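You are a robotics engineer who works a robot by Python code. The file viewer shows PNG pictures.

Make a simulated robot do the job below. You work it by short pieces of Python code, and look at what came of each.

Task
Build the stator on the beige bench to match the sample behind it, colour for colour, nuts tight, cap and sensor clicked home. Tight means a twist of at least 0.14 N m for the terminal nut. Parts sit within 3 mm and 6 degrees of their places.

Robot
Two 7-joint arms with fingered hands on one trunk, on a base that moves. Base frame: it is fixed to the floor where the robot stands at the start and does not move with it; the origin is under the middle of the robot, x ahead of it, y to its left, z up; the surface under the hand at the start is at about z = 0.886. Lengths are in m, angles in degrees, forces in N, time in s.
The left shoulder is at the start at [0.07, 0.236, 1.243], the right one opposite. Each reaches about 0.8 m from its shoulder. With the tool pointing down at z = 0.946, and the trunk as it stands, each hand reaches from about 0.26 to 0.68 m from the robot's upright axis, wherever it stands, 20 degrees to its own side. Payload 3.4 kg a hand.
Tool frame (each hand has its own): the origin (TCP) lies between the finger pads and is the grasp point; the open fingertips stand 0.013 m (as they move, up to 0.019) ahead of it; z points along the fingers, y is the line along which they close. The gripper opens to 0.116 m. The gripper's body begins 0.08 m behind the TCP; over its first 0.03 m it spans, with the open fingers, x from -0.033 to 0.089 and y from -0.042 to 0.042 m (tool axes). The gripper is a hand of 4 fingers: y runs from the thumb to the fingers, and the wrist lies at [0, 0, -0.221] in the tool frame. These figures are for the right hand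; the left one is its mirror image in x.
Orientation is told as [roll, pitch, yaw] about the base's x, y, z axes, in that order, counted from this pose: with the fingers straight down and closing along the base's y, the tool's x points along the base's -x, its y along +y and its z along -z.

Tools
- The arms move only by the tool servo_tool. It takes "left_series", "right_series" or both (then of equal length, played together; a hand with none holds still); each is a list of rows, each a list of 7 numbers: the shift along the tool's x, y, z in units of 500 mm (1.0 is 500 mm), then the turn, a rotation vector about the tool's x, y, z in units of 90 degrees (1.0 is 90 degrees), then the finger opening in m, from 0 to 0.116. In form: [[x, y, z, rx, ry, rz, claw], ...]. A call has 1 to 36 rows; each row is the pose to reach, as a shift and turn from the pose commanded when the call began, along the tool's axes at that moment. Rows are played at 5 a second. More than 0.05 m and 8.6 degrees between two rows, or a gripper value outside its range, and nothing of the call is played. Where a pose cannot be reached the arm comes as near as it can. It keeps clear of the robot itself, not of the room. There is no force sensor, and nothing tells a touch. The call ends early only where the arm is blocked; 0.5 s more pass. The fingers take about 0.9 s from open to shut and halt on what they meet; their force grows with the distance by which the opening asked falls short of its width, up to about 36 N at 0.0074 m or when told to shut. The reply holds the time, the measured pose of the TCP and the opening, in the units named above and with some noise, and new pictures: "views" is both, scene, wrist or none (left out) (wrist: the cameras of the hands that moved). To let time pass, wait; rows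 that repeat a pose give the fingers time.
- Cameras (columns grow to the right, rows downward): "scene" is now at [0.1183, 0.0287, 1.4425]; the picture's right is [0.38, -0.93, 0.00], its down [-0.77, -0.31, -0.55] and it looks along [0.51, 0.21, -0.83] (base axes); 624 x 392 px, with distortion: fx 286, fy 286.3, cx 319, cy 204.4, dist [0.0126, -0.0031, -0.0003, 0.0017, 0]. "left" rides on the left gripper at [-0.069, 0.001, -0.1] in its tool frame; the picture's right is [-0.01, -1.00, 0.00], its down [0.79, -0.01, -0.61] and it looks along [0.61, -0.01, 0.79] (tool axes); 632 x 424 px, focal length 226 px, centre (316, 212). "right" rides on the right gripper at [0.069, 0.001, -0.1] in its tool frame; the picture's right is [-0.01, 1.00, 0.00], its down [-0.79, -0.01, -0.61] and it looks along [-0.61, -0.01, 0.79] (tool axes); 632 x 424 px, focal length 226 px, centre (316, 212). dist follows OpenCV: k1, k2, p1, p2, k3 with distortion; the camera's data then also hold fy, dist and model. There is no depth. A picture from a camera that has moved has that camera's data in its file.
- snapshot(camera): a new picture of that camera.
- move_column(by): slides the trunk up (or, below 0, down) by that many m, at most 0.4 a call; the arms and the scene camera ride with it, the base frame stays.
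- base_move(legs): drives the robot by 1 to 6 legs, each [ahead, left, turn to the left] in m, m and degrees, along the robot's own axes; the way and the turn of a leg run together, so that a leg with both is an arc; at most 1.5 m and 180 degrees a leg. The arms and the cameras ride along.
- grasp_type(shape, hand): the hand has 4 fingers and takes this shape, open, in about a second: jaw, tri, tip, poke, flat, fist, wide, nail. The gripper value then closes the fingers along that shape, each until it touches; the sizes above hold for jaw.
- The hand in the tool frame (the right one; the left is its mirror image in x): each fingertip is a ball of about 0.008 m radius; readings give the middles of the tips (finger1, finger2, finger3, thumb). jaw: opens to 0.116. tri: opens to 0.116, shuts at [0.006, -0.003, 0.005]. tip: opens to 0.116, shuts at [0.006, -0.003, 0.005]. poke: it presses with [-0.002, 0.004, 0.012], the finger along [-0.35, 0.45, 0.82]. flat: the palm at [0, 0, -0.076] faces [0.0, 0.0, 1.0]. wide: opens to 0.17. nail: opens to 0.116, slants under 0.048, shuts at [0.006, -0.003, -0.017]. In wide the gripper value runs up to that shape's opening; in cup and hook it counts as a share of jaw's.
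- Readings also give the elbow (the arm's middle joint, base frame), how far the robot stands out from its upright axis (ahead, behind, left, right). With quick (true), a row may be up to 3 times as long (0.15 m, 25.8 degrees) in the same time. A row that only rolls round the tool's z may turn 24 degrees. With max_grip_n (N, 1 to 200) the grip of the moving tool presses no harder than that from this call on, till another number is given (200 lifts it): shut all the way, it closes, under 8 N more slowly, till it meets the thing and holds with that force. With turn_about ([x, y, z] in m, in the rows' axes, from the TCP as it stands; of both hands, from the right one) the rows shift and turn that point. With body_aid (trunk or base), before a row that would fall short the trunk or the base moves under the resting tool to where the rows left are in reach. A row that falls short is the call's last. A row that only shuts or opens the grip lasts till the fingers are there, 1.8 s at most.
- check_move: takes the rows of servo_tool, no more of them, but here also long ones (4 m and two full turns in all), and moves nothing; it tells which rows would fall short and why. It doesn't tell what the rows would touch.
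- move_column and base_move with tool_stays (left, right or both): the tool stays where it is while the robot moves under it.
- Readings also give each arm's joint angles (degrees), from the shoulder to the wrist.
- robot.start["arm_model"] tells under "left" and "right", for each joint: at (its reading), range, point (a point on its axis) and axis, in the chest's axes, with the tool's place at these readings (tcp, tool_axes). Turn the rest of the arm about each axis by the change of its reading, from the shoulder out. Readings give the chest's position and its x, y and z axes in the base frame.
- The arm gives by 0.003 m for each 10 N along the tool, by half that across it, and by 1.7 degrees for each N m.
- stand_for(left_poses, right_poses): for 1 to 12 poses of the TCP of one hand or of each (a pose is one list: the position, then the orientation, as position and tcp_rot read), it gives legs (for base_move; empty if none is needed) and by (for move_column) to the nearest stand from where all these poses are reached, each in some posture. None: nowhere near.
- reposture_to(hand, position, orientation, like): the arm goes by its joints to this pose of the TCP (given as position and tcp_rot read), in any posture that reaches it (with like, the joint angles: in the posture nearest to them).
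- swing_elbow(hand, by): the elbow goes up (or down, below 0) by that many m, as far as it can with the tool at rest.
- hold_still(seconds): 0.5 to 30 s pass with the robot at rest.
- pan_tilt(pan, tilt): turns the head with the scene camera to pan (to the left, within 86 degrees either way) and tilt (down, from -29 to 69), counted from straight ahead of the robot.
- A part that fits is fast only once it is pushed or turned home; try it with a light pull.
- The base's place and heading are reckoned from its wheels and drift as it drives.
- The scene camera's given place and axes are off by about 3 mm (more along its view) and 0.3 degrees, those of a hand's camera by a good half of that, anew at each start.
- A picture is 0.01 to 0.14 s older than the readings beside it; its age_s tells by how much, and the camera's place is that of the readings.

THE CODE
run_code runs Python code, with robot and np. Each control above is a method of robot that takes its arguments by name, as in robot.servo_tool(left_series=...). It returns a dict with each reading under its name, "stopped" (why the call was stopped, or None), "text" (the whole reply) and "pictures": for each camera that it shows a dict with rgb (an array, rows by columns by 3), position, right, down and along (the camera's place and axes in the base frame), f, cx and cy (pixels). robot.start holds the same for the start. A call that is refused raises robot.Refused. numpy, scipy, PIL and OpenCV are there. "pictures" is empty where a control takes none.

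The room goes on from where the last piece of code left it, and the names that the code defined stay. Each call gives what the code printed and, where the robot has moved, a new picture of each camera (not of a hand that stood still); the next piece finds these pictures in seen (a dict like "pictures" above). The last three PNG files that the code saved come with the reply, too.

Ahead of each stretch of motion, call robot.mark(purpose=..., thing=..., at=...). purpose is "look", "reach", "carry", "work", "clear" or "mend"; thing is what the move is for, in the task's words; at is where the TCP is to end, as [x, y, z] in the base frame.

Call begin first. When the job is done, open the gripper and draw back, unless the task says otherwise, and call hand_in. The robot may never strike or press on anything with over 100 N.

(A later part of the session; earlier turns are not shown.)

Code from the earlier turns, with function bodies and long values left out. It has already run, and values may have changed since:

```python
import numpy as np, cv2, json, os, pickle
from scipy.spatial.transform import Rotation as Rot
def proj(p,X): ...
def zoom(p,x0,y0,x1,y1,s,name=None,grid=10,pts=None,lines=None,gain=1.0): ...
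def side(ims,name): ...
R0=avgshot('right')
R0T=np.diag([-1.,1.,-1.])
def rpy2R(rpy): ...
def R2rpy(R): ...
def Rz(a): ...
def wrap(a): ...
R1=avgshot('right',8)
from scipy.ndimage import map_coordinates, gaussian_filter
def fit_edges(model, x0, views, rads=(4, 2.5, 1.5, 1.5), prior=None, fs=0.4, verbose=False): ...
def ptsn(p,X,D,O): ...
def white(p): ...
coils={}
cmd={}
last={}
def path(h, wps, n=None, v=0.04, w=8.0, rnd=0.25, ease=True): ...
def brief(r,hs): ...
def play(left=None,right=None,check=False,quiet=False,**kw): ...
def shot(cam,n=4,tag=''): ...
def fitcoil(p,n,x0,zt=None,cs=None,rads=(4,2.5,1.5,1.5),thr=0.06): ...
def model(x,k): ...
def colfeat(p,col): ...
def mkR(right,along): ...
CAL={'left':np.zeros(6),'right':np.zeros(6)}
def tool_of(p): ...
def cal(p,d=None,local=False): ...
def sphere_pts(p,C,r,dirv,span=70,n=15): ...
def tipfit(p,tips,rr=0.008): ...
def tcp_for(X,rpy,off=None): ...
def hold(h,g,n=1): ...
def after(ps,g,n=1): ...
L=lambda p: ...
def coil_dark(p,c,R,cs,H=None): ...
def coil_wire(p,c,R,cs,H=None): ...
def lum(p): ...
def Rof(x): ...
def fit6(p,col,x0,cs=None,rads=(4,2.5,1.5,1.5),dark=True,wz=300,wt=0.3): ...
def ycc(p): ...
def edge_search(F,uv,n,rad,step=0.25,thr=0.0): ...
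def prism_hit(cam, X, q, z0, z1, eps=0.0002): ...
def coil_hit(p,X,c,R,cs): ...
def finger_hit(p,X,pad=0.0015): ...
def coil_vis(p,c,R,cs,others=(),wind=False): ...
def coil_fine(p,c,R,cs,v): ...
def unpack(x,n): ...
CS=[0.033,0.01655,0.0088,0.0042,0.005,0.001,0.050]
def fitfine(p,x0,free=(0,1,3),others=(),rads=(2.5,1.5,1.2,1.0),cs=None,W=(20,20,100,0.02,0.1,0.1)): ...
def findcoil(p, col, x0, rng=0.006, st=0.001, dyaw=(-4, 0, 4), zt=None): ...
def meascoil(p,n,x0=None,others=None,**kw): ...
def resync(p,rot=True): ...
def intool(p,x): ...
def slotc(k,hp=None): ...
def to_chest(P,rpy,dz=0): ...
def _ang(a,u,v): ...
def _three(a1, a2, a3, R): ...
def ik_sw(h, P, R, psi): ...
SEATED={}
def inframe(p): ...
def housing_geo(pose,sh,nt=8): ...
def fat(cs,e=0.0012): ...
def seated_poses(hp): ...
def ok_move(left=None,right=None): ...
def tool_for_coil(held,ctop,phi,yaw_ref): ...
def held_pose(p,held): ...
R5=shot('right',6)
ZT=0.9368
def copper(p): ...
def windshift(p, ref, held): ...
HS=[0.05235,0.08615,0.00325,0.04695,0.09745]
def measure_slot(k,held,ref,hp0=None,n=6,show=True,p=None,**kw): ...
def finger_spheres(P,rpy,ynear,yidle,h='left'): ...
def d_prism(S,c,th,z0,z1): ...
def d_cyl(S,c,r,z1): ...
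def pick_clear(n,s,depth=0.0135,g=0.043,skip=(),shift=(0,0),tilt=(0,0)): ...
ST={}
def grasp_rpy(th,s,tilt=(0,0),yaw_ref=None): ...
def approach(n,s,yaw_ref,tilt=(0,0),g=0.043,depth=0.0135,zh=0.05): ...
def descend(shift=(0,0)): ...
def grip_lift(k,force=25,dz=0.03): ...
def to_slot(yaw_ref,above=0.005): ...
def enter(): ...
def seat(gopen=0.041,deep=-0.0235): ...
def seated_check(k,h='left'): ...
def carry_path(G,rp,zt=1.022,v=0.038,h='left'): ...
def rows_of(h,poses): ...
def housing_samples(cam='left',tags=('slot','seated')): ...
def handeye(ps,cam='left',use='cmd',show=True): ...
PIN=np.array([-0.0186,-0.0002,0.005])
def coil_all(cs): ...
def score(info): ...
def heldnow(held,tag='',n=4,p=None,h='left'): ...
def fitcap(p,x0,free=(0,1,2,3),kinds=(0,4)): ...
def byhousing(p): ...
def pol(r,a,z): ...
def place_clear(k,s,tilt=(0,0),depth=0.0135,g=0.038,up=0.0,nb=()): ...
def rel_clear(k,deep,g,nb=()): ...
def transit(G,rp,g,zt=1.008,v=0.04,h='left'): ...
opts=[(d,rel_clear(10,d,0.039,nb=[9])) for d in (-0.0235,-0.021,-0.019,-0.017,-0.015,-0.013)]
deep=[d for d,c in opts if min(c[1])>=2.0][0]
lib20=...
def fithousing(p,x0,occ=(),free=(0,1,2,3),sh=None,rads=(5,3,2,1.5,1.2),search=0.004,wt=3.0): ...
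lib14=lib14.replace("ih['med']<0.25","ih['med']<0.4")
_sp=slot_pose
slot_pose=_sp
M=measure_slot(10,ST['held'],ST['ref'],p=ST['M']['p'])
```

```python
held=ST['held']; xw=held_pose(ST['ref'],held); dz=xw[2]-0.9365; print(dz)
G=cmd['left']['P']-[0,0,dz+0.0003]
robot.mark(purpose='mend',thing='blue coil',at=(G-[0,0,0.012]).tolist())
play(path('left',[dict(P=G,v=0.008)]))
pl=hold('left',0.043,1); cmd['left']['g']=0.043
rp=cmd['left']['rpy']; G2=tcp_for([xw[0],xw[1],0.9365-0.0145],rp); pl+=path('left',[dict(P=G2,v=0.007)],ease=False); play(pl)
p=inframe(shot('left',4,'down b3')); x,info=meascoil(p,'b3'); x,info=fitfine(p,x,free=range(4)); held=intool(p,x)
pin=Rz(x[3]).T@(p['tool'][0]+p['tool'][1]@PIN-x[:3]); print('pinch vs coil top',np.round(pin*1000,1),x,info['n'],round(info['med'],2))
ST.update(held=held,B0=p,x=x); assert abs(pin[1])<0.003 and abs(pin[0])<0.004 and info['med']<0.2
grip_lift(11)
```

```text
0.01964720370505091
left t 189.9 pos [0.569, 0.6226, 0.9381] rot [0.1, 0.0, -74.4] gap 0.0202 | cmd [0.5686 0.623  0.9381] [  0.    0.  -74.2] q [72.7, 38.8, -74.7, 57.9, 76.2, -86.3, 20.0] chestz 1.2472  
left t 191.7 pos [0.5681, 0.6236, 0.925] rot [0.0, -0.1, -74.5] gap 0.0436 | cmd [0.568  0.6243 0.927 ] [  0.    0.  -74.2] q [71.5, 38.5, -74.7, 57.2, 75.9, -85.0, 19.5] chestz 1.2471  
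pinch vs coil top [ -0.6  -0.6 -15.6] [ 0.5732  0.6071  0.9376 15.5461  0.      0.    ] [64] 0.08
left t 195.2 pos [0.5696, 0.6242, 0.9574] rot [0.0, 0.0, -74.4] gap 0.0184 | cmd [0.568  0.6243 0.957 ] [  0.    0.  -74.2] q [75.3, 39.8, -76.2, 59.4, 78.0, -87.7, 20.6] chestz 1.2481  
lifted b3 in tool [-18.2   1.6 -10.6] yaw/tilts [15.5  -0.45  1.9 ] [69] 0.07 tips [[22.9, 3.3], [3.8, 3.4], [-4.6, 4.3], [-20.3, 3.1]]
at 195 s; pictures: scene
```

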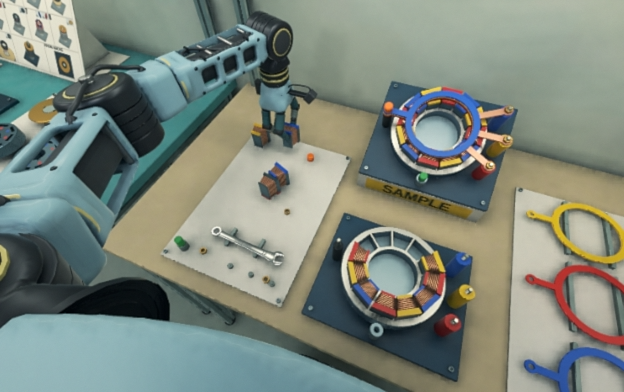

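```python
print(rel_clear(11,-0.0225,0.041,nb=[10]))
to_slot(-107); enter(); seat(deep=-0.0225); brief(last,['left'])
```

```text
[[42.6, 8.4, 3.2], [42.5, 11.3, 3.1]]
left t 199.8 pos [0.4872, 0.227, 0.964] rot [1.8, 0.4, -106.4] gap 0.0178 | cmd [0.4865 0.2275 0.9648] [   1.9    0.4 -106.6] q [74.7, 9.3, -84.2, 91.3, 73.2, -92.6, 50.9] chestz 1.2455  
housing [ 0.4147  0.2303  0.9213 12.83    0.421  -0.2091] [141] 0.27 | coil moved in hand [-0.1 -0.5  0.3] yaw 0.4 wind -0.7 px [47] 0.14
coil bottom vs slot: radial 1.55 tang 0.27 above rim 4.0 mm, tilt -0.46 0.08 yaw 0.25
housing [ 0.4147  0.2296  0.9212 13.1824  0.3009 -0.0077] [135] 0.26 | coil moved in hand [-0.1 -0.5  0.2] yaw 0.3 wind 3.2 px [47] 0.11
coil bottom vs slot: radial -0.04 tang 0.64 above rim -4.3 mm, tilt 0.17 -0.16 yaw -0.35
housing [ 0.4149  0.2293  0.9211 12.9412  0.1492 -0.0206] [138] 0.27 | coil moved in hand [ 0.1 -0.5  0.5] yaw 0.3 wind -5.9 px [44] 0.17
coil bottom vs slot: radial -0.37 tang 0.90 above rim -22.4 mm, tilt 0.14 0.06 yaw 0.24
seated top vs slot [-0.2  0.6 26.1] yaw 0.3 [42] 0.11 housing [184] 0.27
left t 203.5 pos [0.4855, 0.2282, 0.9376] rot [1.8, 0.8, -106.3] gap 0.0399 | cmd [0.485  0.2277 0.9381] [   1.8    0.7 -106.5] q [73.0, 9.3, -87.1, 90.6, 71.0, -89.5, 50.9] chestz 1.2461
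at 204 s; pictures: scene, left, a.png, b.png
```

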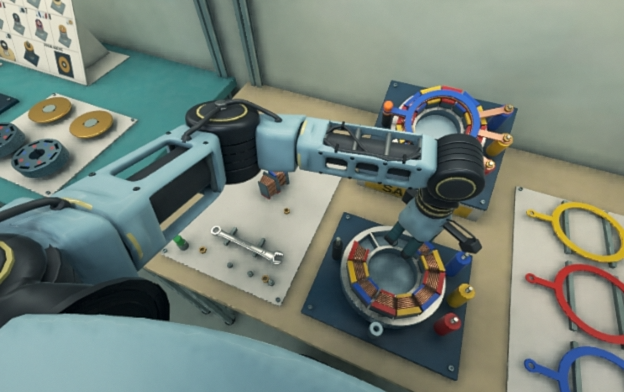

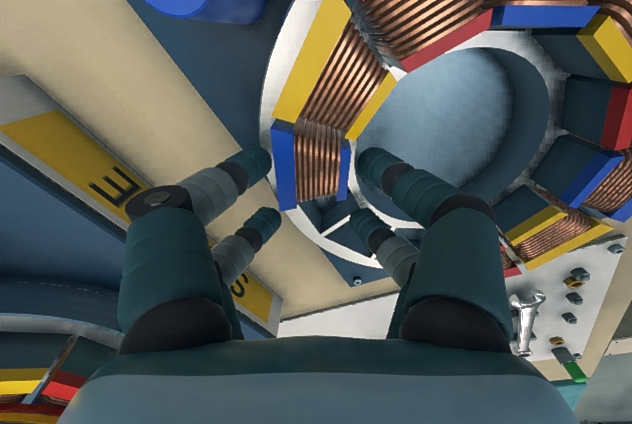

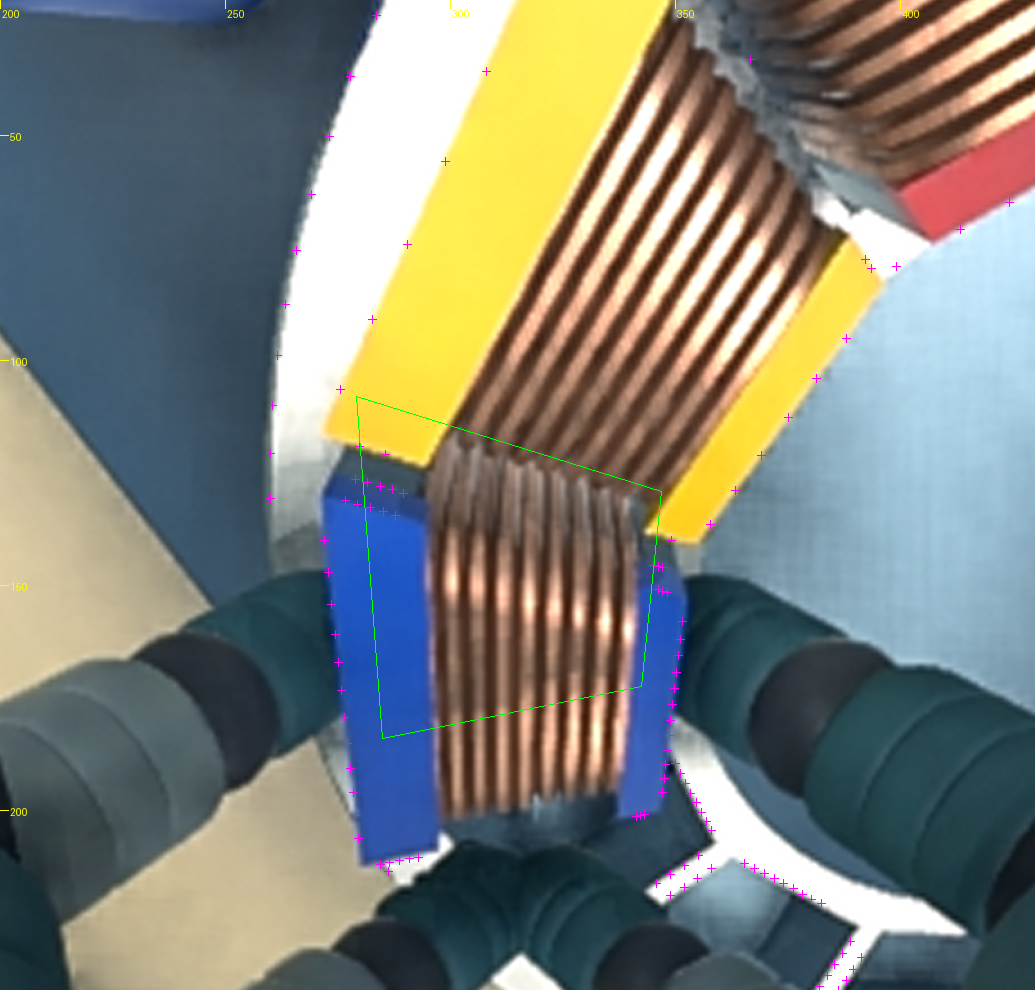

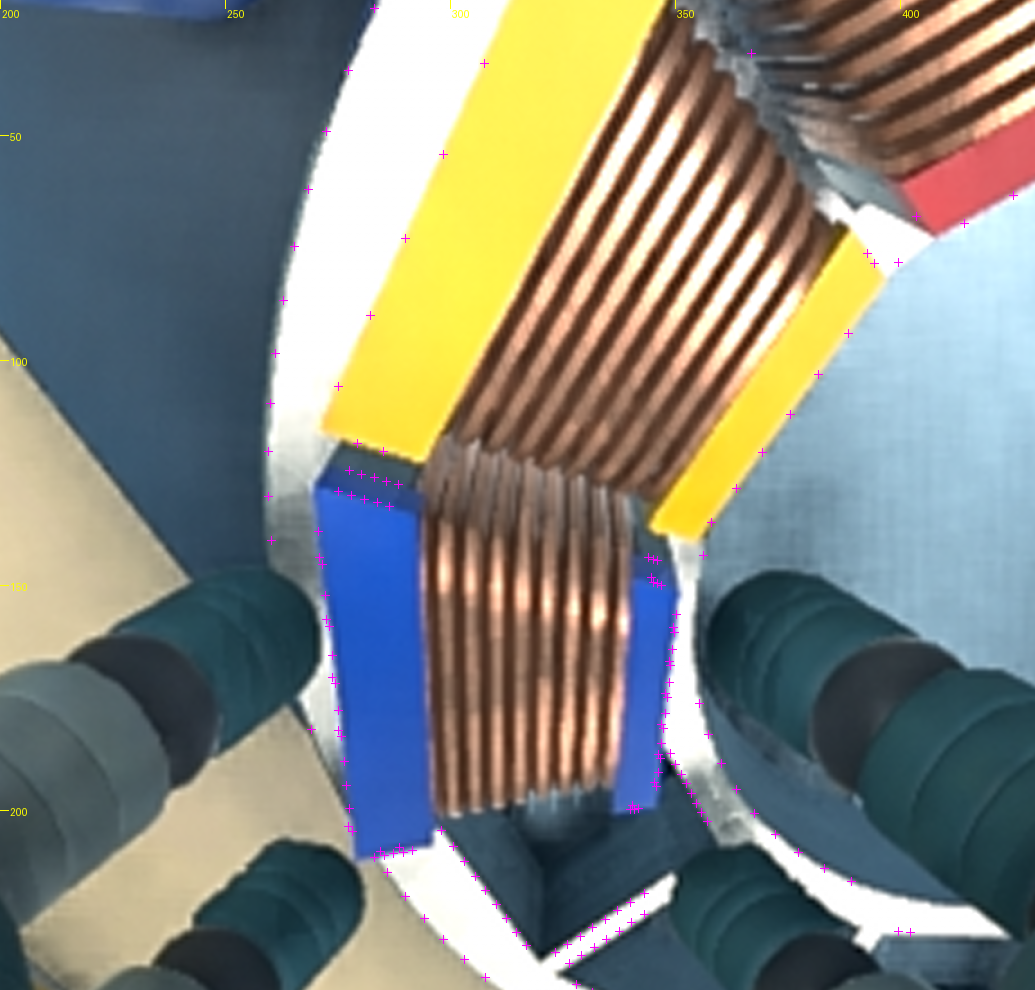

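```python
def uv2xy(u,v,z): return Rz(13)@np.array([u,v,z])
for v in (0.15,0.25,0.32):
  for u in (0.48,0.54):
    X=uv2xy(u,v,1.05); out=''
    for h,rp,off,sg in (('left',[0,-90,-77],[-0.019,0,0.015],-1),('right',[-90,0,193],[0.019,0,0.015],1)):
        G=tcp_for(X,rp,np.array(off))
        for psi in (-20,10):
            s=[z for z in ik_sw(h,*to_chest(G,rp),psi) if abs(z[0][1])<90 and z[0][5]*sg>0]
            out+=' | '+(' '.join('%4d'%a for a in s[0][0])+' m%3d'%s[0][1] if s else 'far')
    print(u,v,out)
print(last['left_joint angles'],last['right_joint angles'],cmd['right'])
# right camera against its fingertips
p=R5; q=cal(p,local=True); F=-np.asarray(p['rgb'],float)[...,0]/255
for T in ([0.019,0.066,0.005],[-0.019,0.066,0.005],[-0.019,-0.066,0.005],[0.019,-0.066,0.005]):
  for pp in (R0,R1,R5):
    pp['cam']='right'; q=cal(pp,local=True); F=-np.asarray(pp['rgb'],float)[...,0]/255
    T=np.array(T); dv=np.array([0,-np.sign(T[1])*0.35,0.94])
    x,info=fit_edges(lambda x,k:sphere_pts(q,np.array([x[0],x[1],T[2]]),0.0079,dv,80),T[:2],[(F,0.03)],rads=(5,3,1.5),prior=lambda x:(x-T[:2])*50); print(x,info['n'],round(info['med'],2),end=' | ')
  print()
```

```text
0.48 0.15  |   26   53  -55  111  149  -41  -11 m 14 |   72   57 -109  111 -163  -38  -47 m  0 |   19   57  -48  118  -32   40  -97 m 25 |   74   63 -111  118   16   36 -137 m 25
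0.54 0.15  |   37   46  -60   97  152  -47  -10 m 11 |   72   49 -106   97 -165  -44  -40 m -1 |   32   51  -55  105  -29   45  -97 m 38 |   75   55 -107  105   14   42 -130 m 38
0.48 0.25  |    4   57  -27  107  146  -60   -8 m 17 |   56   71  -91  107 -179  -54  -34 m-15 |   43   45  -76  115  -25   22 -103 m 28 |   80   42 -116  115   46   27 -161 m 10
0.54 0.25  |   23   53  -41   94  150  -63   -9 m 13 |   64   62  -95   94 -176  -58  -32 m-12 |   47   39  -73  102  -24   30 -100 m 41 |   78   38 -111  102   33   32 -143 m 28
0.48 0.32  |   -4   57  -11  101  146  -74   -7 m 17 |   35   76  -67  101  174  -66  -29 m-10 |   52   32  -85  109  -14   13 -111 m 34 |   80   27 -116  109   66   25 -176 m -4
0.54 0.32  |   17   55  -30   87  149  -75   -8 m 14 |   56   67  -85   87  178  -70  -28 m-14 |   53   28  -81   96  -18   23 -104 m 47 |   79   25 -112   96   46   28 -153 m 18
[73.0, 9.3, -87.1, 90.6, 71.0, -89.5, 50.9] [133.4, 74.1, -119.1, 111.9, -74.9, 97.9, 36.1] {'P': array([ 0.55, -0.06,  1.13]), 'rpy': array([  0.,   0., 103.]), 'g': 0.116}
[0.0177 0.0641] [13] 0.19 | [0.0179 0.0642] [14] 0.06 | [0.0178 0.0642] [14] 0.16 | 
[-0.0187  0.0641] [8] 0.12 | [-0.0187  0.0641] [14] 0.1 | [-0.0187  0.0641] [8] 0.1 | 
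[-0.0185 -0.0646] [14] 0.13 | [-0.0185 -0.0648] [15] 0.2 | [-0.0184 -0.0648] [14] 0.17 | 
[ 0.018  -0.0649] [14] 0.18 | [ 0.0179 -0.0649] [14] 0.17 | [ 0.0179 -0.0648] [14] 0.22 |
at 204 s; pictures: none, as the robot has not moved
```

```python
CAL['right']=np.r_[0.002,0.0003,-0.0027,0,0,0]
c=coils['f2']; rp=np.array([0,25,c[2]]); Xg=np.r_[c[:2],0.9365-0.021]+Rz(c[2])@[-0.0005,0,0]; G=tcp_for(Xg,rp)
S=finger_spheres(G,rp,0.0305,0.0305); print('clear of b2',d_prism(S,coils['b2'],coils['b2'][2],0.886,ZT),'lowest',(S[:,2]-S[:,3]).min())
robot.mark(purpose='mend',thing='red coil',at=G.tolist())
pl=transit(G+[0,0,0.05],rp,0.045); ok_move(pl); play(pl)
A=inframe(shot('left',4,'hover f2'))
xb,ib=meascoil(A,'b2'); print('b2',xb,ib['n'],ib['med'])
best=None
for d in ([0,0],[.002,0],[-.002,0],[0,.002],[0,-.002]):
    x,info=fitfine(A,np.r_[c[:2]+d,0.9365,c[2],0,0],others=[(xb[:3],Rz(xb[3]))])
    if best is None or score(info)>score(best[1]): best=(x,info)
x,info=best; print('f2',x,info['n'],info['med'])
zoom(A,200,30,430,260,4.5,'a.png',pts=np.vstack([info['pts'],ib['pts']]))
```

```text
clear of b2 0.01833965963065809 lowest 0.9073309526953037
left t 208.4 pos [0.4218, 0.5629, 0.9774] rot [-0.1, 25.0, 2.1] gap 0.0438 | cmd [0.4216 0.5605 0.9779] [ 0.  25.   2.1] q [83.3, 50.6, -92.8, 86.1, 96.7, -104.3, 115.1] chestz 1.2495  
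b2 [ 0.4717  0.5606  0.9368 -9.3502  0.      0.    ] [28] 0.12756195297544112
f2 [0.4351 0.5599 0.9365 1.8741 0.     0.    ] [60] 0.15399792089334202
at 208 s; pictures: scene, left, a.png
```

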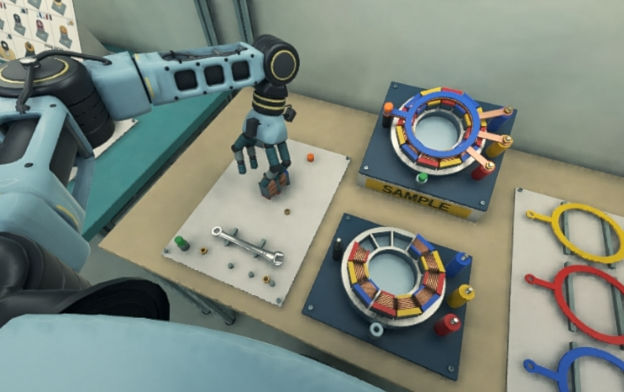

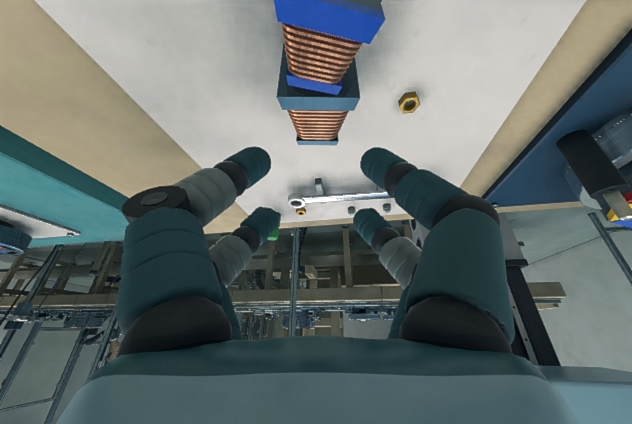

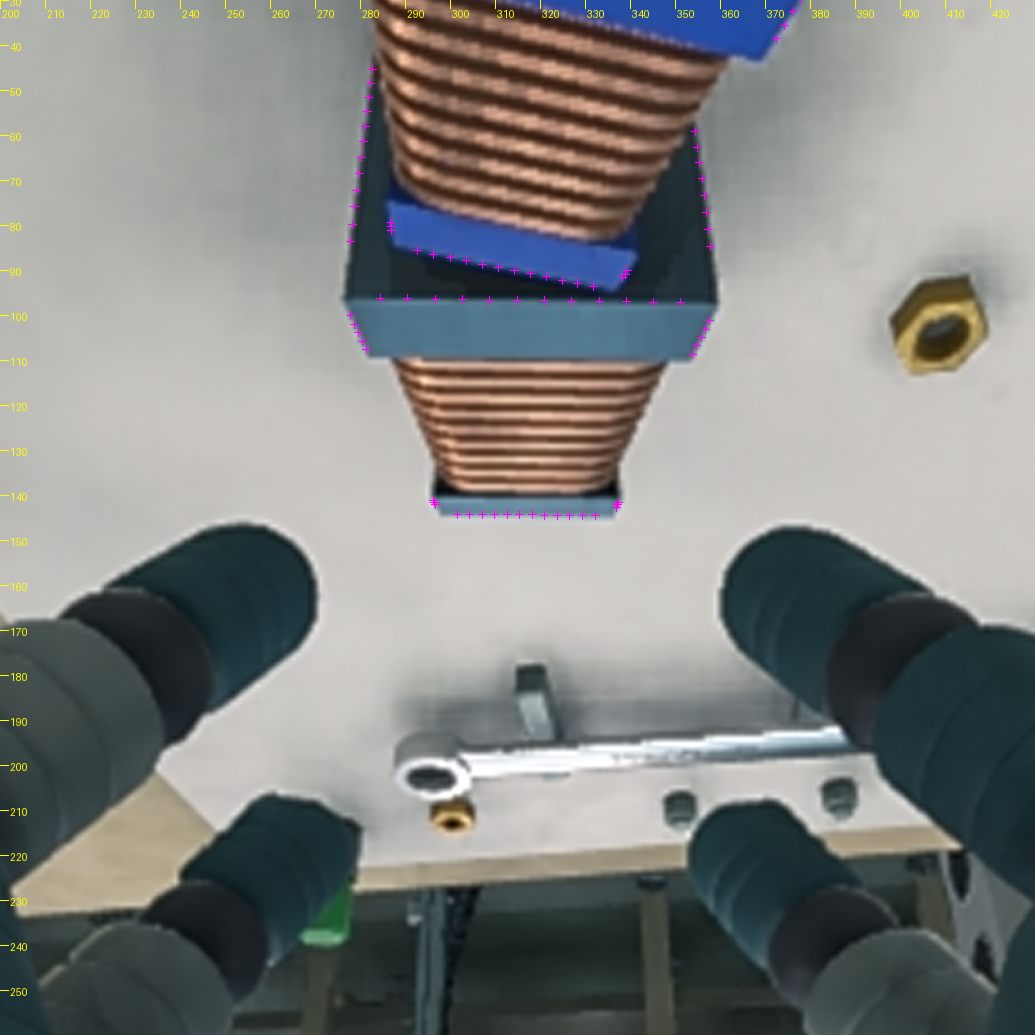

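```python
coils['b2']=xb[[0,1,3]]; coils['f2']=x[[0,1,3]]; c=coils['f2']
rp=np.array([0,25,c[2]]); Xg=np.r_[c[:2],0.9365-0.021]+Rz(c[2])@[-0.0005,0,0]; G=tcp_for(Xg,rp)
play(path('left',[dict(P=G+[0,0,0.03],rpy=rp,v=0.02),dict(P=G,v=0.015)]),quiet=True)
B0=inframe(shot('left',4,'down f2')); x,info=fitfine(B0,x,others=[(xb[:3],Rz(xb[3]))],rads=(5,3,1.5,1)); held=intool(B0,x)
pin=Rz(x[3]).T@(B0['tool'][0]+B0['tool'][1]@PIN-x[:3]); print('pinch vs top',np.round(pin*1000,1),x,info['n'],info['med'])
assert abs(pin[0])<0.004 and abs(pin[1])<0.004
play(hold('left',0.0,6),max_grip_n=25)
robot.mark(purpose='mend',thing='red coil',at=(G+[0,0,0.03]).tolist())
play(path('left',[dict(dP=[-0.002,0,0.004],v=0.004),dict(dP=[-0.008,0,0.026],v=0.01)]))
print('before',held[0]); held,B,info=heldnow(held,'lifted f2')
side([zoom(B0,230,60,400,240,3.6),zoom(B,230,60,400,240,3.6,pts=info['pts'])],'a.png')
```

```text
pinch vs top [  0.1  -0.8 -21. ] [0.4345 0.5607 0.9365 1.9653 0.     0.    ] [45] 0.17953566569312612
left t 212.4 pos [0.4205, 0.5601, 0.9274] rot [-0.1, 25.0, 2.1] gap 0.0169 | cmd [0.4198 0.5596 0.9279] [ 0.  25.   1.9] q [81.0, 48.9, -97.4, 83.7, 95.7, -97.9, 113.9] chestz 1.2448  
left t 213.9 pos [0.4101, 0.56, 0.958] rot [-0.1, 25.0, 2.1] gap 0.0171 | cmd [0.4098 0.5596 0.9579] [ 0.  25.   1.9] q [83.5, 52.3, -95.7, 88.9, 97.0, -101.5, 116.1] chestz 1.2448  
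before [-0.0097  0.0006 -0.014 ]
lifted f2 in tool [-11.3   1.8 -16.3] yaw/tilts [ 2.88 -0.94  0.83] [67] 0.13 tips [[22.8, 3.3], [3.9, 4.0], [-4.4, 3.7], [-19.4, 3.3]]
at 214 s; pictures: scene, left, a.png
```

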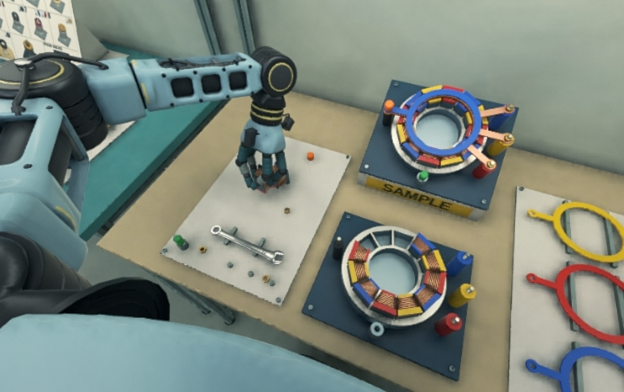

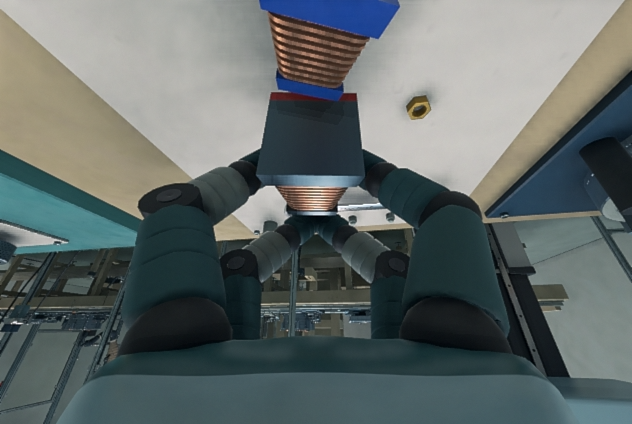

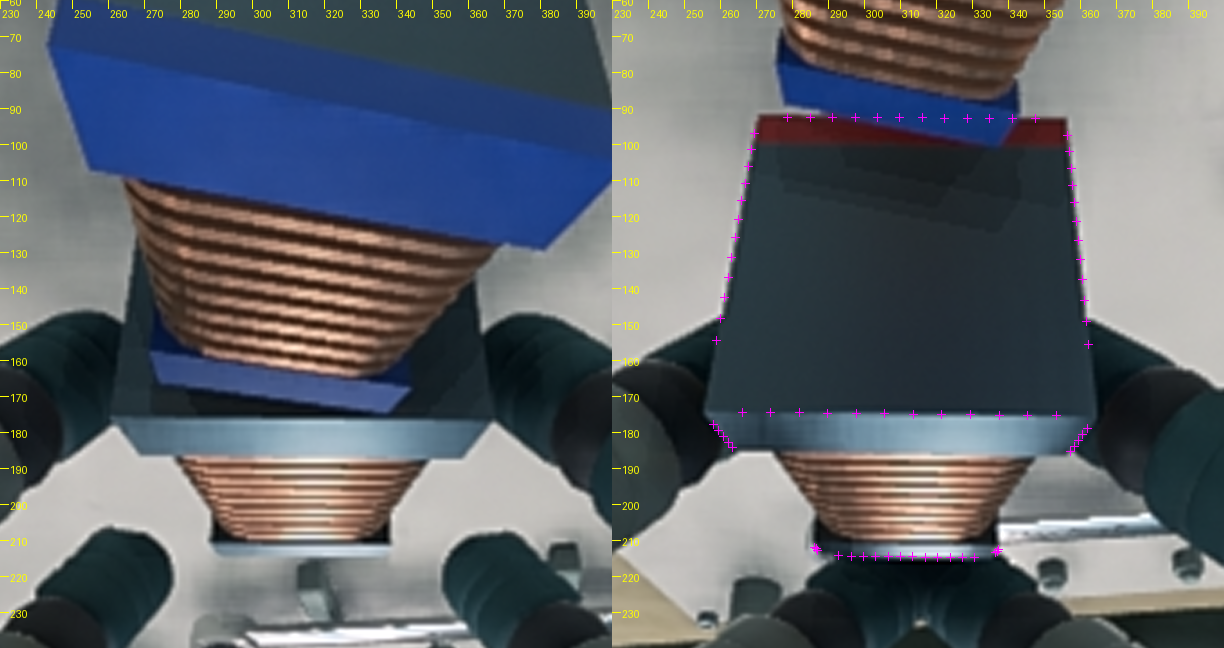

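```python
coils.pop('f2'); heldL=held
PINR=np.array([0.019,0,0.005])
Xm=uv2xy(0.52,0.27,1.06)
rpL=np.array([0,-65,-77.]); RL=rpy2R(rpL); GL=tcp_for(Xm,rpL)
def true_coil(P,R,held):
    Rc=R@held[1]; return P+R@held[0]+Rc@[0,0,-0.05],Rc@np.diag([1,-1,-1.])
ct,Rt=true_coil(GL,RL,heldL); print(ct,Rt)
def right_for(ct,Rt,back,depth=0.014):
    R=np.stack([np.cross(-Rt[:,0],-Rt[:,2]),-Rt[:,0],-Rt[:,2]],1); rp=R2rpy(R); rp[2]=193+wrap(rp[2]-193)
    return ct+Rt[:,2]*(back-depth)-R@PINR,rp
GR,rpR=right_for(ct,Rt,0.06); print(GR,rpR)
P0=cmd['left']['P']
pl=path('left',[dict(P=P0+[-0.004,-0.002,0.04],v=0.02),dict(P=[P0[0]+0.005,P0[1]-0.04,1.04],rpy=[0,12,-10],v=0.03,w=7),dict(P=GL,rpy=rpL,v=0.03,w=7)])
pr=path('right',[dict(P=GR,rpy=rpR,g=0.046)],n=len(pl))
print(len(pl),len(pr)); print(play(pl,pr,check=True))
```

```text
[0.4533 0.3534 1.0617] [[ 0.0204 -0.9778  0.2087]
 [-0.0101 -0.209  -0.9779]
 [ 0.9997  0.0179 -0.0142]]
[0.4454 0.2996 1.0613] [-90.8126  -1.0233 192.0632]
21 21
right hand would fall short: row 9, 10, 11, 12, 13, 14 (row 9: joint 4 at its end (1 is at the shoulder); short by 0.009 m and 3.0 degrees; another posture of the arm reaches the last pose; with body_aid the robot looks for a place from which the rows are in reach)
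left fingertips at the last pose, as now bent (base frame): [[0.469, 0.386, 1.06], [0.446, 0.397, 1.026], [0.438, 0.395, 1.026], [0.428, 0.377, 1.06]]
right fingertips at the last pose, as now bent (base frame): [[0.46, 0.308, 0.995], [0.423, 0.3, 0.996], [0.426, 0.299, 1.128], [0.463, 0.307, 1.127]]
at 214 s; pictures: scene
```

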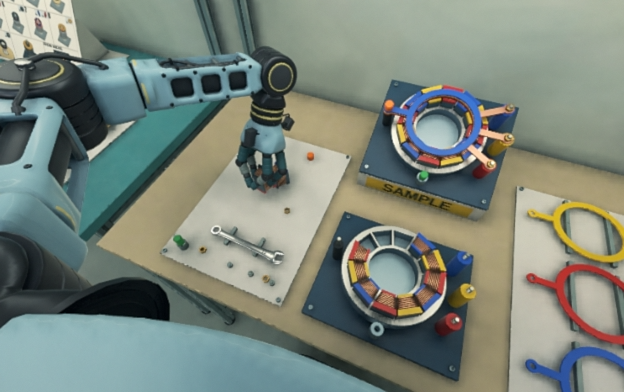

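```python
pr=path('right',[dict(P=[0.535,0.09,1.10],rpy=[-28,0,165],g=0.08),dict(P=GR,rpy=rpR,g=0.046)],n=len(pl))
print(len(pl),len(pr)); ok_move(pl,pr)
r=robot.grasp_type(shape='tip',hand='right'); last.update(r)
robot.mark(purpose='mend',thing='red coil',at=GL.tolist())
play(pl,pr)
def toolframe(p):
    h=p['cam']; q=dict(p); q['cmd']={h:dict(P=np.zeros(3),rpy=np.zeros(3))}; return inframe(q)
pL=toolframe(shot('left',4,'handover')); h2,_,info=heldnow(heldL,'left',p=pL)
pR=shot('right',4,'handover'); qR=inframe(pR)
side([zoom(pL,200,20,430,260,3,pts=info['pts']),zoom(qR,200,20,430,260,3,lines=coil_wire(qR,ct,Rt,CS))],'a.png')
```

```text
21 21
left t 219.7 pos [0.4442, 0.3931, 1.0444] rot [0.3, -65.0, -77.5] gap 0.0171 | cmd [0.4433 0.3922 1.0453] [  0. -65. -77.] q [67.3, 73.3, -83.7, 111.5, 145.4, -50.0, 5.0] chestz 1.2465  
right t 219.7 pos [0.4426, 0.2994, 1.0624] rot [-90.9, -1.0, -168.1] gap 0.0444 | cmd [0.4454 0.2996 1.0613] [-90.8  -1.  192.1] q [50.4, 51.8, -79.8, 112.0, -9.4, 29.9, -112.5] chestz 1.2465  
left in tool [-13.6   1.5 -17.2] yaw/tilts [  0.31  -1.13 -20.08] [66] 0.09 tips [[21.8, 4.0], [3.9, 4.0], [-4.4, 3.7], [-19.4, 3.3]]
at 220 s; pictures: scene, right, left, a.png
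```

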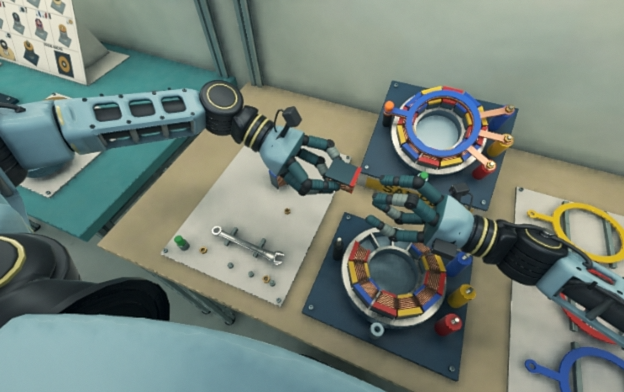

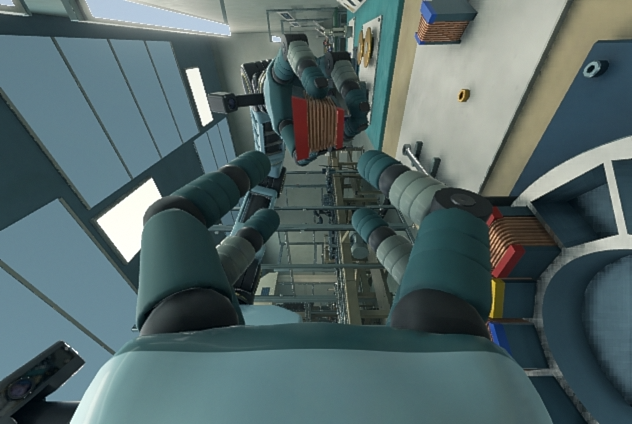

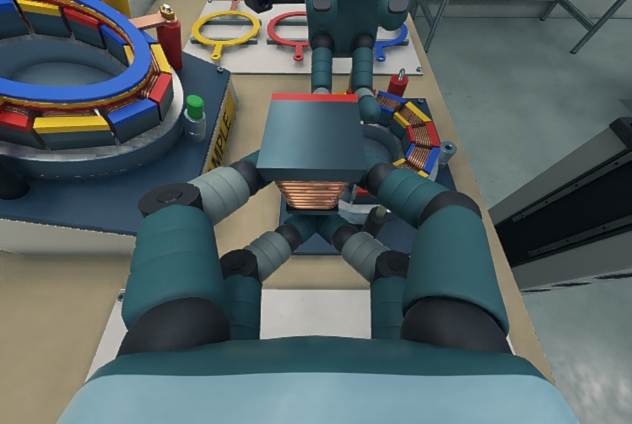

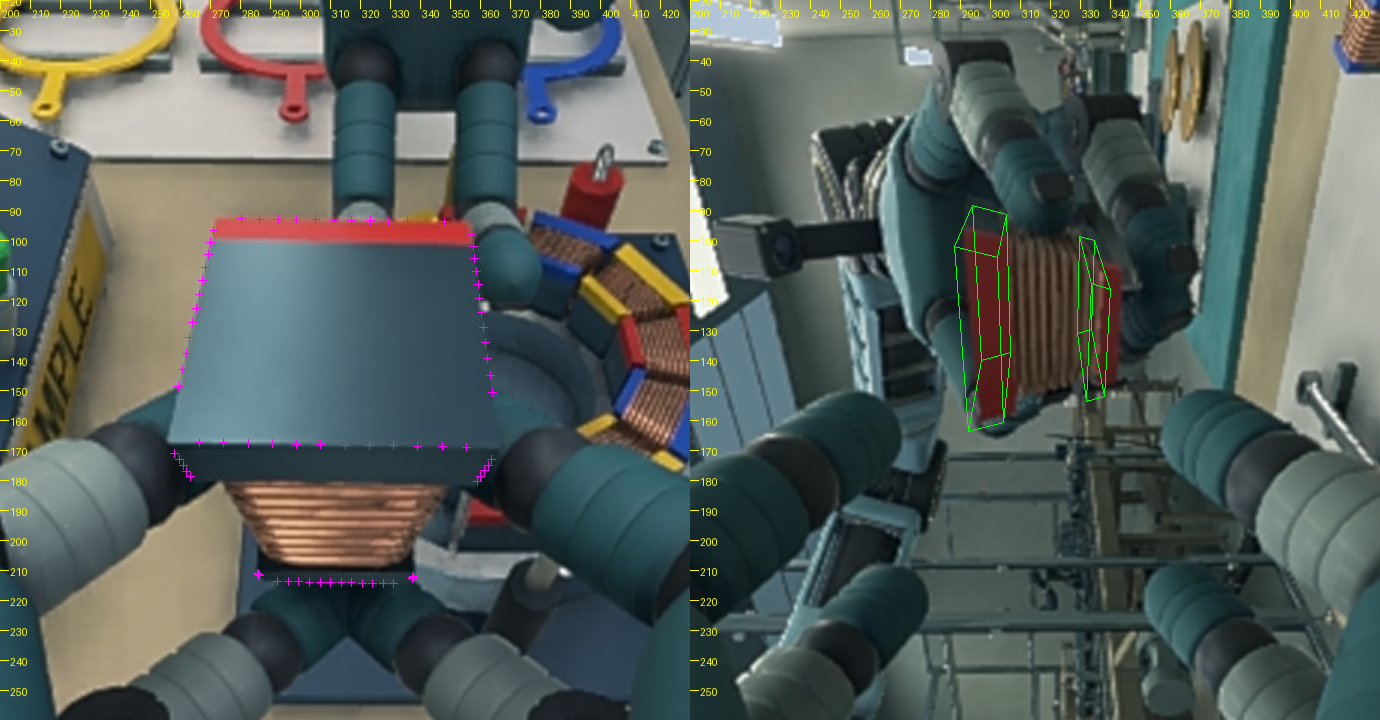

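```python
def coil_in_right(p,ct,Rt,free=(0,1,2,3),coarse=True):
    q=toolframe(p); P=p['cmd']['right']['P']; R=rpy2R(p['cmd']['right']['rpy']); T=R0T@R.T
    e=Rot.from_matrix(T@Rt).as_euler('xyz',degrees=True); x0=np.r_[T@(ct-P),e[2],e[0],e[1]]
    if coarse:
        xs,sc=findcoil(q,'r',x0[[0,1,3]],rng=0.008,zt=x0[2],dyaw=(0,)); x0[:2]=xs[:2]
    best=None
    for d in ([0,0,0],[.001,0,0],[-.001,0,0],[0,.001,0],[0,-.001,0]):
        x,info=fitfine(q,x0+np.r_[d,0,0,0],free=free,rads=(2.5,1.5,1.2,1.0))
        if best is None or score(info)>score(best[1]): best=(x,info)
    x,info=best
    return P+T.T@x[:3],T.T@Rz(x[3])@Rof(x),intool(q,x),info,q
ct,Rt=true_coil(cmd['left']['P'],rpy2R(cmd['left']['rpy']),h2); print(ct)
ct2,Rt2,hR,info,q=coil_in_right(pR,ct,Rt); print(ct2,info['n'],info['med'],hR[0],Rot.from_matrix(Rt2@Rt.T).as_rotvec(degrees=True))
zoom(q,250,60,380,190,7,'a.png',pts=info['pts'],gain=2)
assert info['med']<0.3 and np.linalg.norm(ct2-ct)<0.008
G1,rpR=right_for(ct2,Rt2,0.03); G2,_=right_for(ct2,Rt2,0.0,0.0135)
pr=path('right',[dict(P=G1,rpy=rpR,v=0.016),dict(P=G2,v=0.011)]); ok_move(None,pr)
robot.mark(purpose='mend',thing='red coil',at=G2.tolist())
play(None,pr)
pR=shot('right',4,'handover2'); ct3,Rt3,hR,info,q=coil_in_right(pR,ct2,Rt2); print(ct3,info['n'],info['med'],hR[0])
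zoom(q,230,70,400,240,5.5,'b.png',pts=info['pts'],gain=2)
```

```text
[0.453  0.3534 1.0605]
[0.4566 0.3538 1.0592] [62] 0.1481460647010442 [0.0223 0.0024 0.0507] [ 0.0541 -0.2537 -0.0037]
right t 222.1 pos [0.4332, 0.358, 1.0624] rot [-94.9, -0.2, -167.9] gap 0.0452 | cmd [0.4362 0.3582 1.06  ] [-94.9  -0.1 192. ] q [47.3, 39.5, -77.8, 105.3, -10.1, 27.0, -115.7] chestz 1.2465  
[0.4562 0.3542 1.0583] [57] 0.1498325909115041 [ 0.0188  0.001  -0.0081]
at 222 s; pictures: scene, right, a.png, b.png
```

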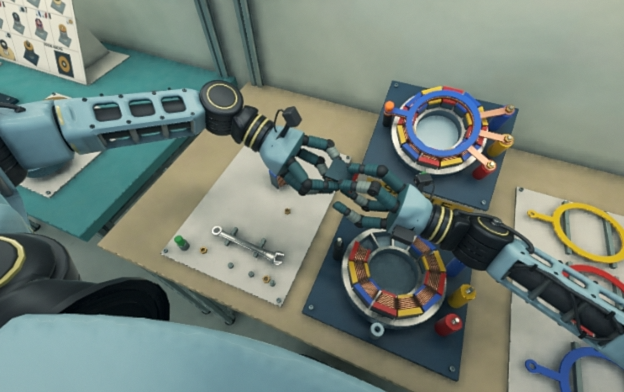

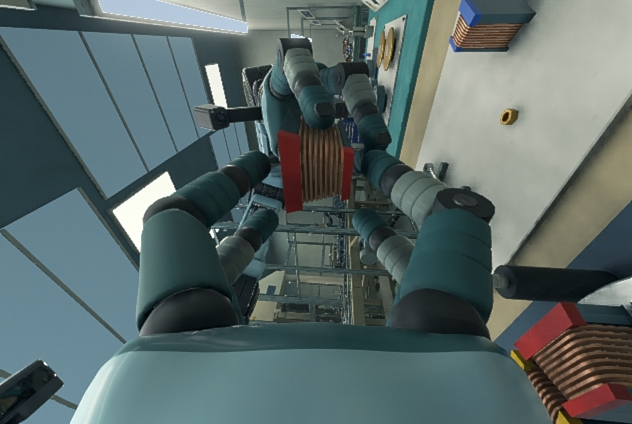

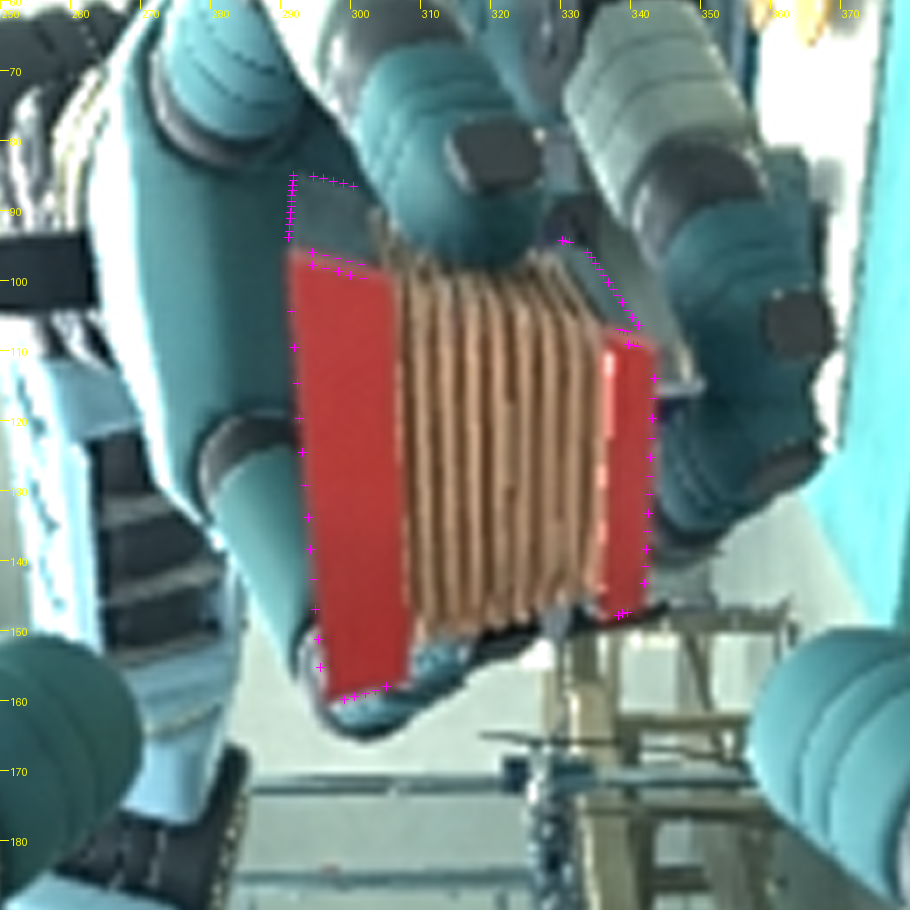

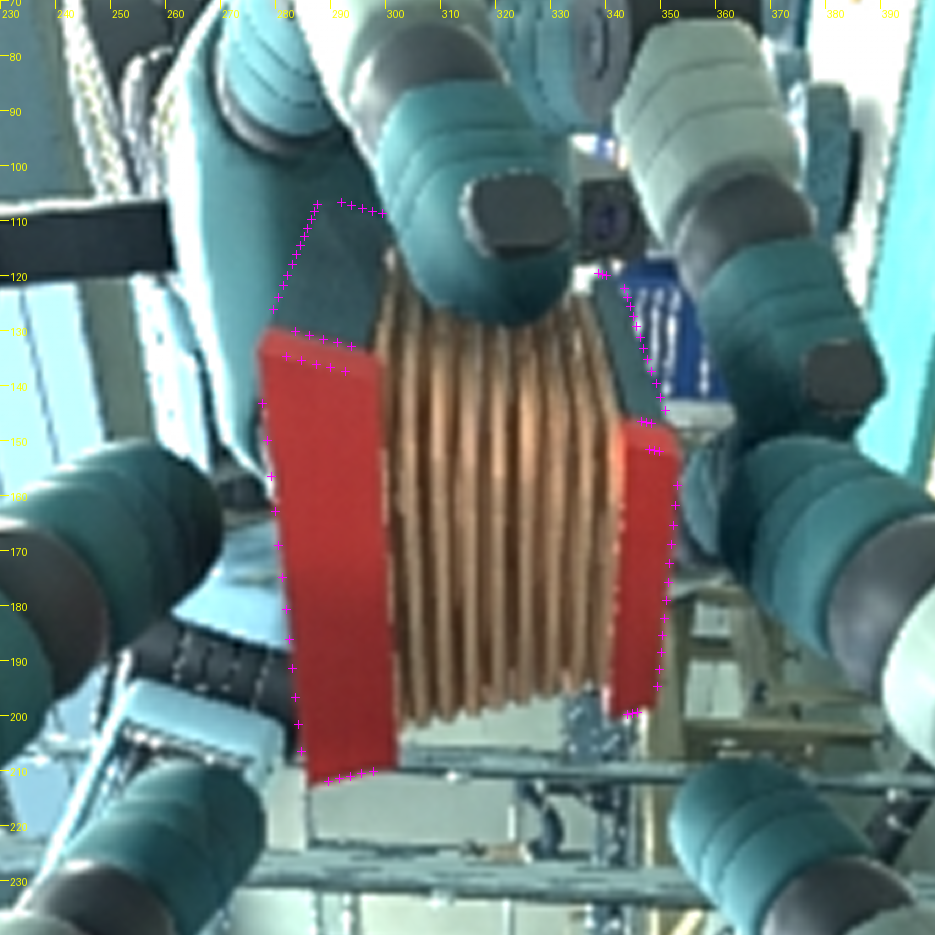

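```python
r=play(None,hold('right',0.0,6),max_grip_n=25); tp=np.array(r['right_fingertips']); print(tp)
assert 0.038<tp[0,1]-tp[3,1]<0.0475 and tp[1,1]-tp[2,1]<0.02
robot.mark(purpose='clear',thing='red coil',at=(cmd['left']['P']+Rt3[:,2]*-0.07).tolist())
pl=hold('left',0.043,2); cmd['left']['g']=0.043
pl+=path('left',[dict(dP=-Rt3[:,2]*0.035+[0,0,0.006],v=0.012),dict(dP=-Rt3[:,2]*0.035+[0,0,0.015],v=0.025)])
play(pl)
pR=toolframe(shot('right',6,'held f2')); heldR,_,info=heldnow(hR,'right',p=pR,h='right')
zoom(pR,230,70,400,240,5.5,'a.png',pts=info['pts'],gain=2)
```

```text
right t 224.6 pos [0.4331, 0.3582, 1.0626] rot [-94.9, -0.2, -167.8] gap 0.0171 | cmd [0.4362 0.3582 1.06  ] [-94.9  -0.1 192. ] q [47.3, 39.5, -77.8, 105.3, -10.1, 27.0, -115.7] chestz 1.2465  
[[ 0.0192  0.0229  0.005 ]
 [-0.0192  0.0058  0.0046]
 [-0.0185 -0.0026  0.0039]
 [ 0.0192 -0.0189  0.0045]]
left t 228.6 pos [0.4295, 0.4599, 1.0718] rot [0.3, -65.1, -77.3] gap 0.0438 | cmd [0.4288 0.4604 1.0723] [  0. -65. -77.] q [67.5, 80.5, -79.6, 106.9, 150.0, -61.9, 1.3] chestz 1.2456  
right in tool [18.9  2.7 -8.8] yaw/tilts [-89.68  -0.84  -0.84] [69] 0.11 tips [[22.9, 5.0], [5.8, 4.6], [-2.6, 3.9], [-18.9, 4.5]]
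at 229 s; pictures: scene, right, left, a.png
```

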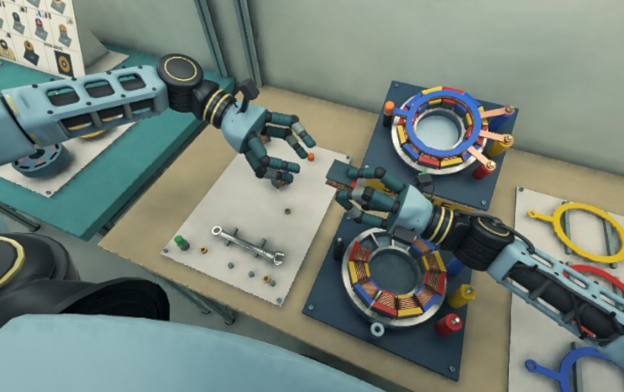

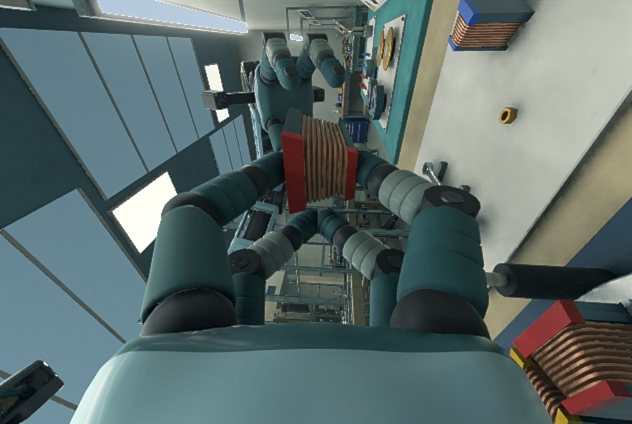

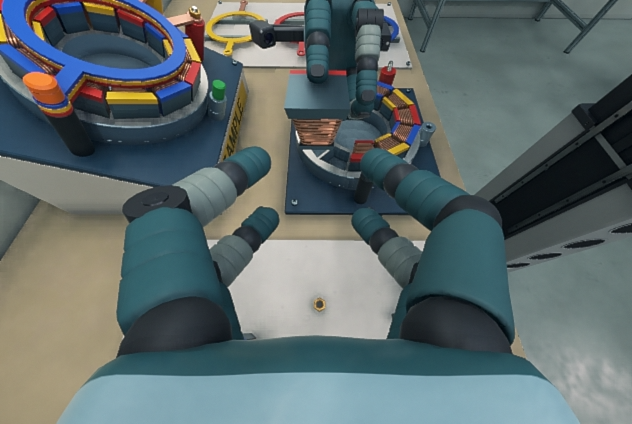

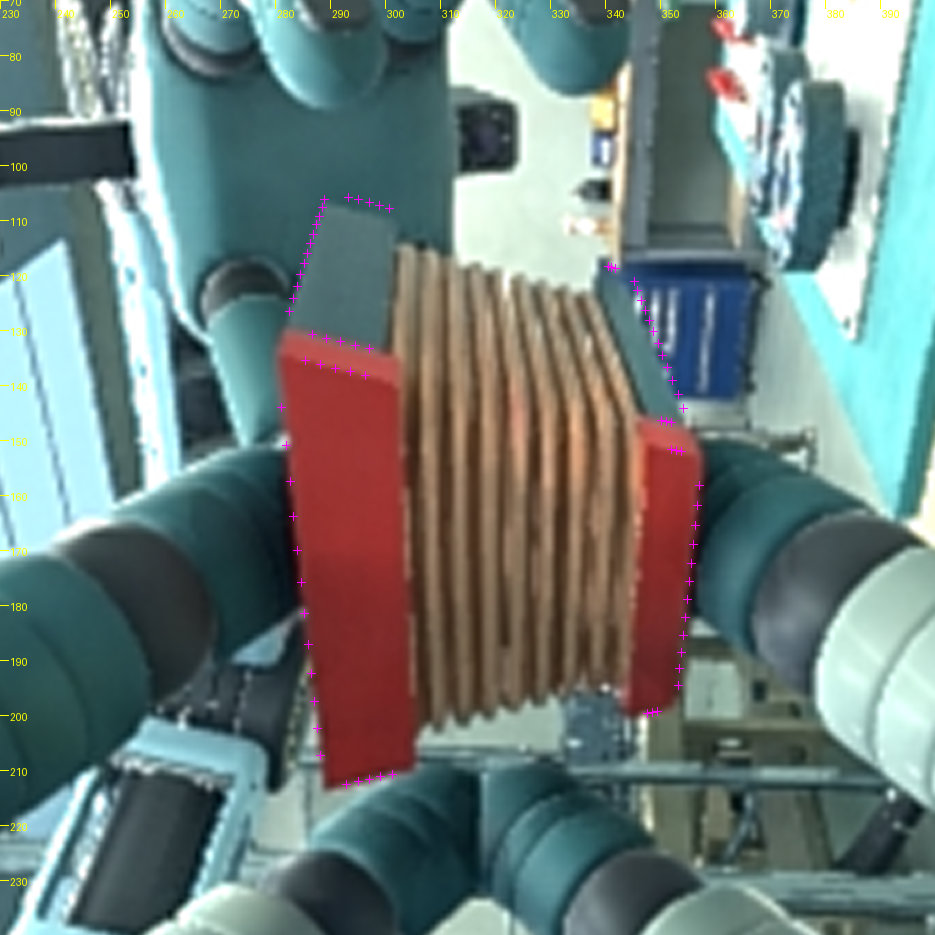

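```python
cmd['right']['P']=cmd['right']['P']+[-0.0025,0,0.001]
lib14=lib14.replace("def measure_slot(k,held,ref,hp0=None,n=6,show=True,p=None,**kw):\n    p=inframe(shot('left',n,","def measure_slot(k,held,ref,hp0=None,n=6,show=True,p=None,h='left',**kw):\n    p=inframe(shot(h,n,")
_sp=slot_pose; exec(lib14); slot_pose=_sp
sc_,phi=slotc(0); G,rp=tool_for_coil(heldR,sc_+[0,0,0.05+0.034],phi,103); print(G,rp)
pr=path('right',[dict(P=[0.475,0.275,1.065],rpy=[-28,0,172],w=7),dict(P=G+[0,0,0.02],rpy=rp,w=7),dict(P=G,v=0.015)])
c=coils['y4']; rpl=grasp_rpy(c[2],1,(0,0),-77); Gl=tcp_for([c[0],c[1],ZT-0.0145+0.05],rpl)
pl=path('left',[dict(P=Gl+[-0.02,-0.04,0.04],rpy=rpl+[0,-8,0]),dict(P=Gl,rpy=rpl,v=0.02)],n=len(pr))
ok_move(pl,pr)
robot.mark(purpose='carry',thing='red coil',at=(G-[0,0,0.057]).tolist())
play(pl,pr)
M=measure_slot(0,heldR,pR,h='right',search=0.006)
h3,_,info=heldnow(heldR,'right',p=M['p'],h='right'); print(Rot.from_matrix(h3[1]@heldR[1].T).as_rotvec(degrees=True))
```

```text
[0.4819 0.2646 0.9958] [  0.8429  -0.8394 102.7575]
left t 233.9 pos [0.547, 0.7118, 0.9763] rot [0.0, -0.3, -77.1] gap 0.0438 | cmd [0.5466 0.7116 0.9773] [  0.   0. -77.] q [86.7, 44.5, -93.5, 49.5, 92.2, -83.7, 4.5] chestz 1.2464  
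right t 233.9 pos [0.4828, 0.2642, 0.996] rot [0.8, -0.7, 102.6] gap 0.0169 | cmd [0.4819 0.2646 0.9958] [  0.8  -0.8 102.8] q [137.0, -9.6, -146.8, 98.9, -22.4, 41.9, 48.8] chestz 1.2464  
housing [ 0.4152  0.2292  0.9191 13.2125  0.1572 -0.3738] [198] 0.24 | coil moved in hand [-0.5 -0.5  0.7] yaw -0.1 wind -0.6 px [43] 0.12
coil bottom vs slot: radial 1.41 tang 0.27 above rim 34.8 mm, tilt -0.07 0.40 yaw -0.13
right in tool [18.3  2.1 -7.8] yaw/tilts [13.   -0.48  0.93] [63] 0.14 tips [[22.9, 5.0], [5.8, 4.6], [-2.6, 3.9], [-18.9, 4.5]]
[-0.925   0.4822  0.0978]
at 234 s; pictures: scene, right, left, a.png
```

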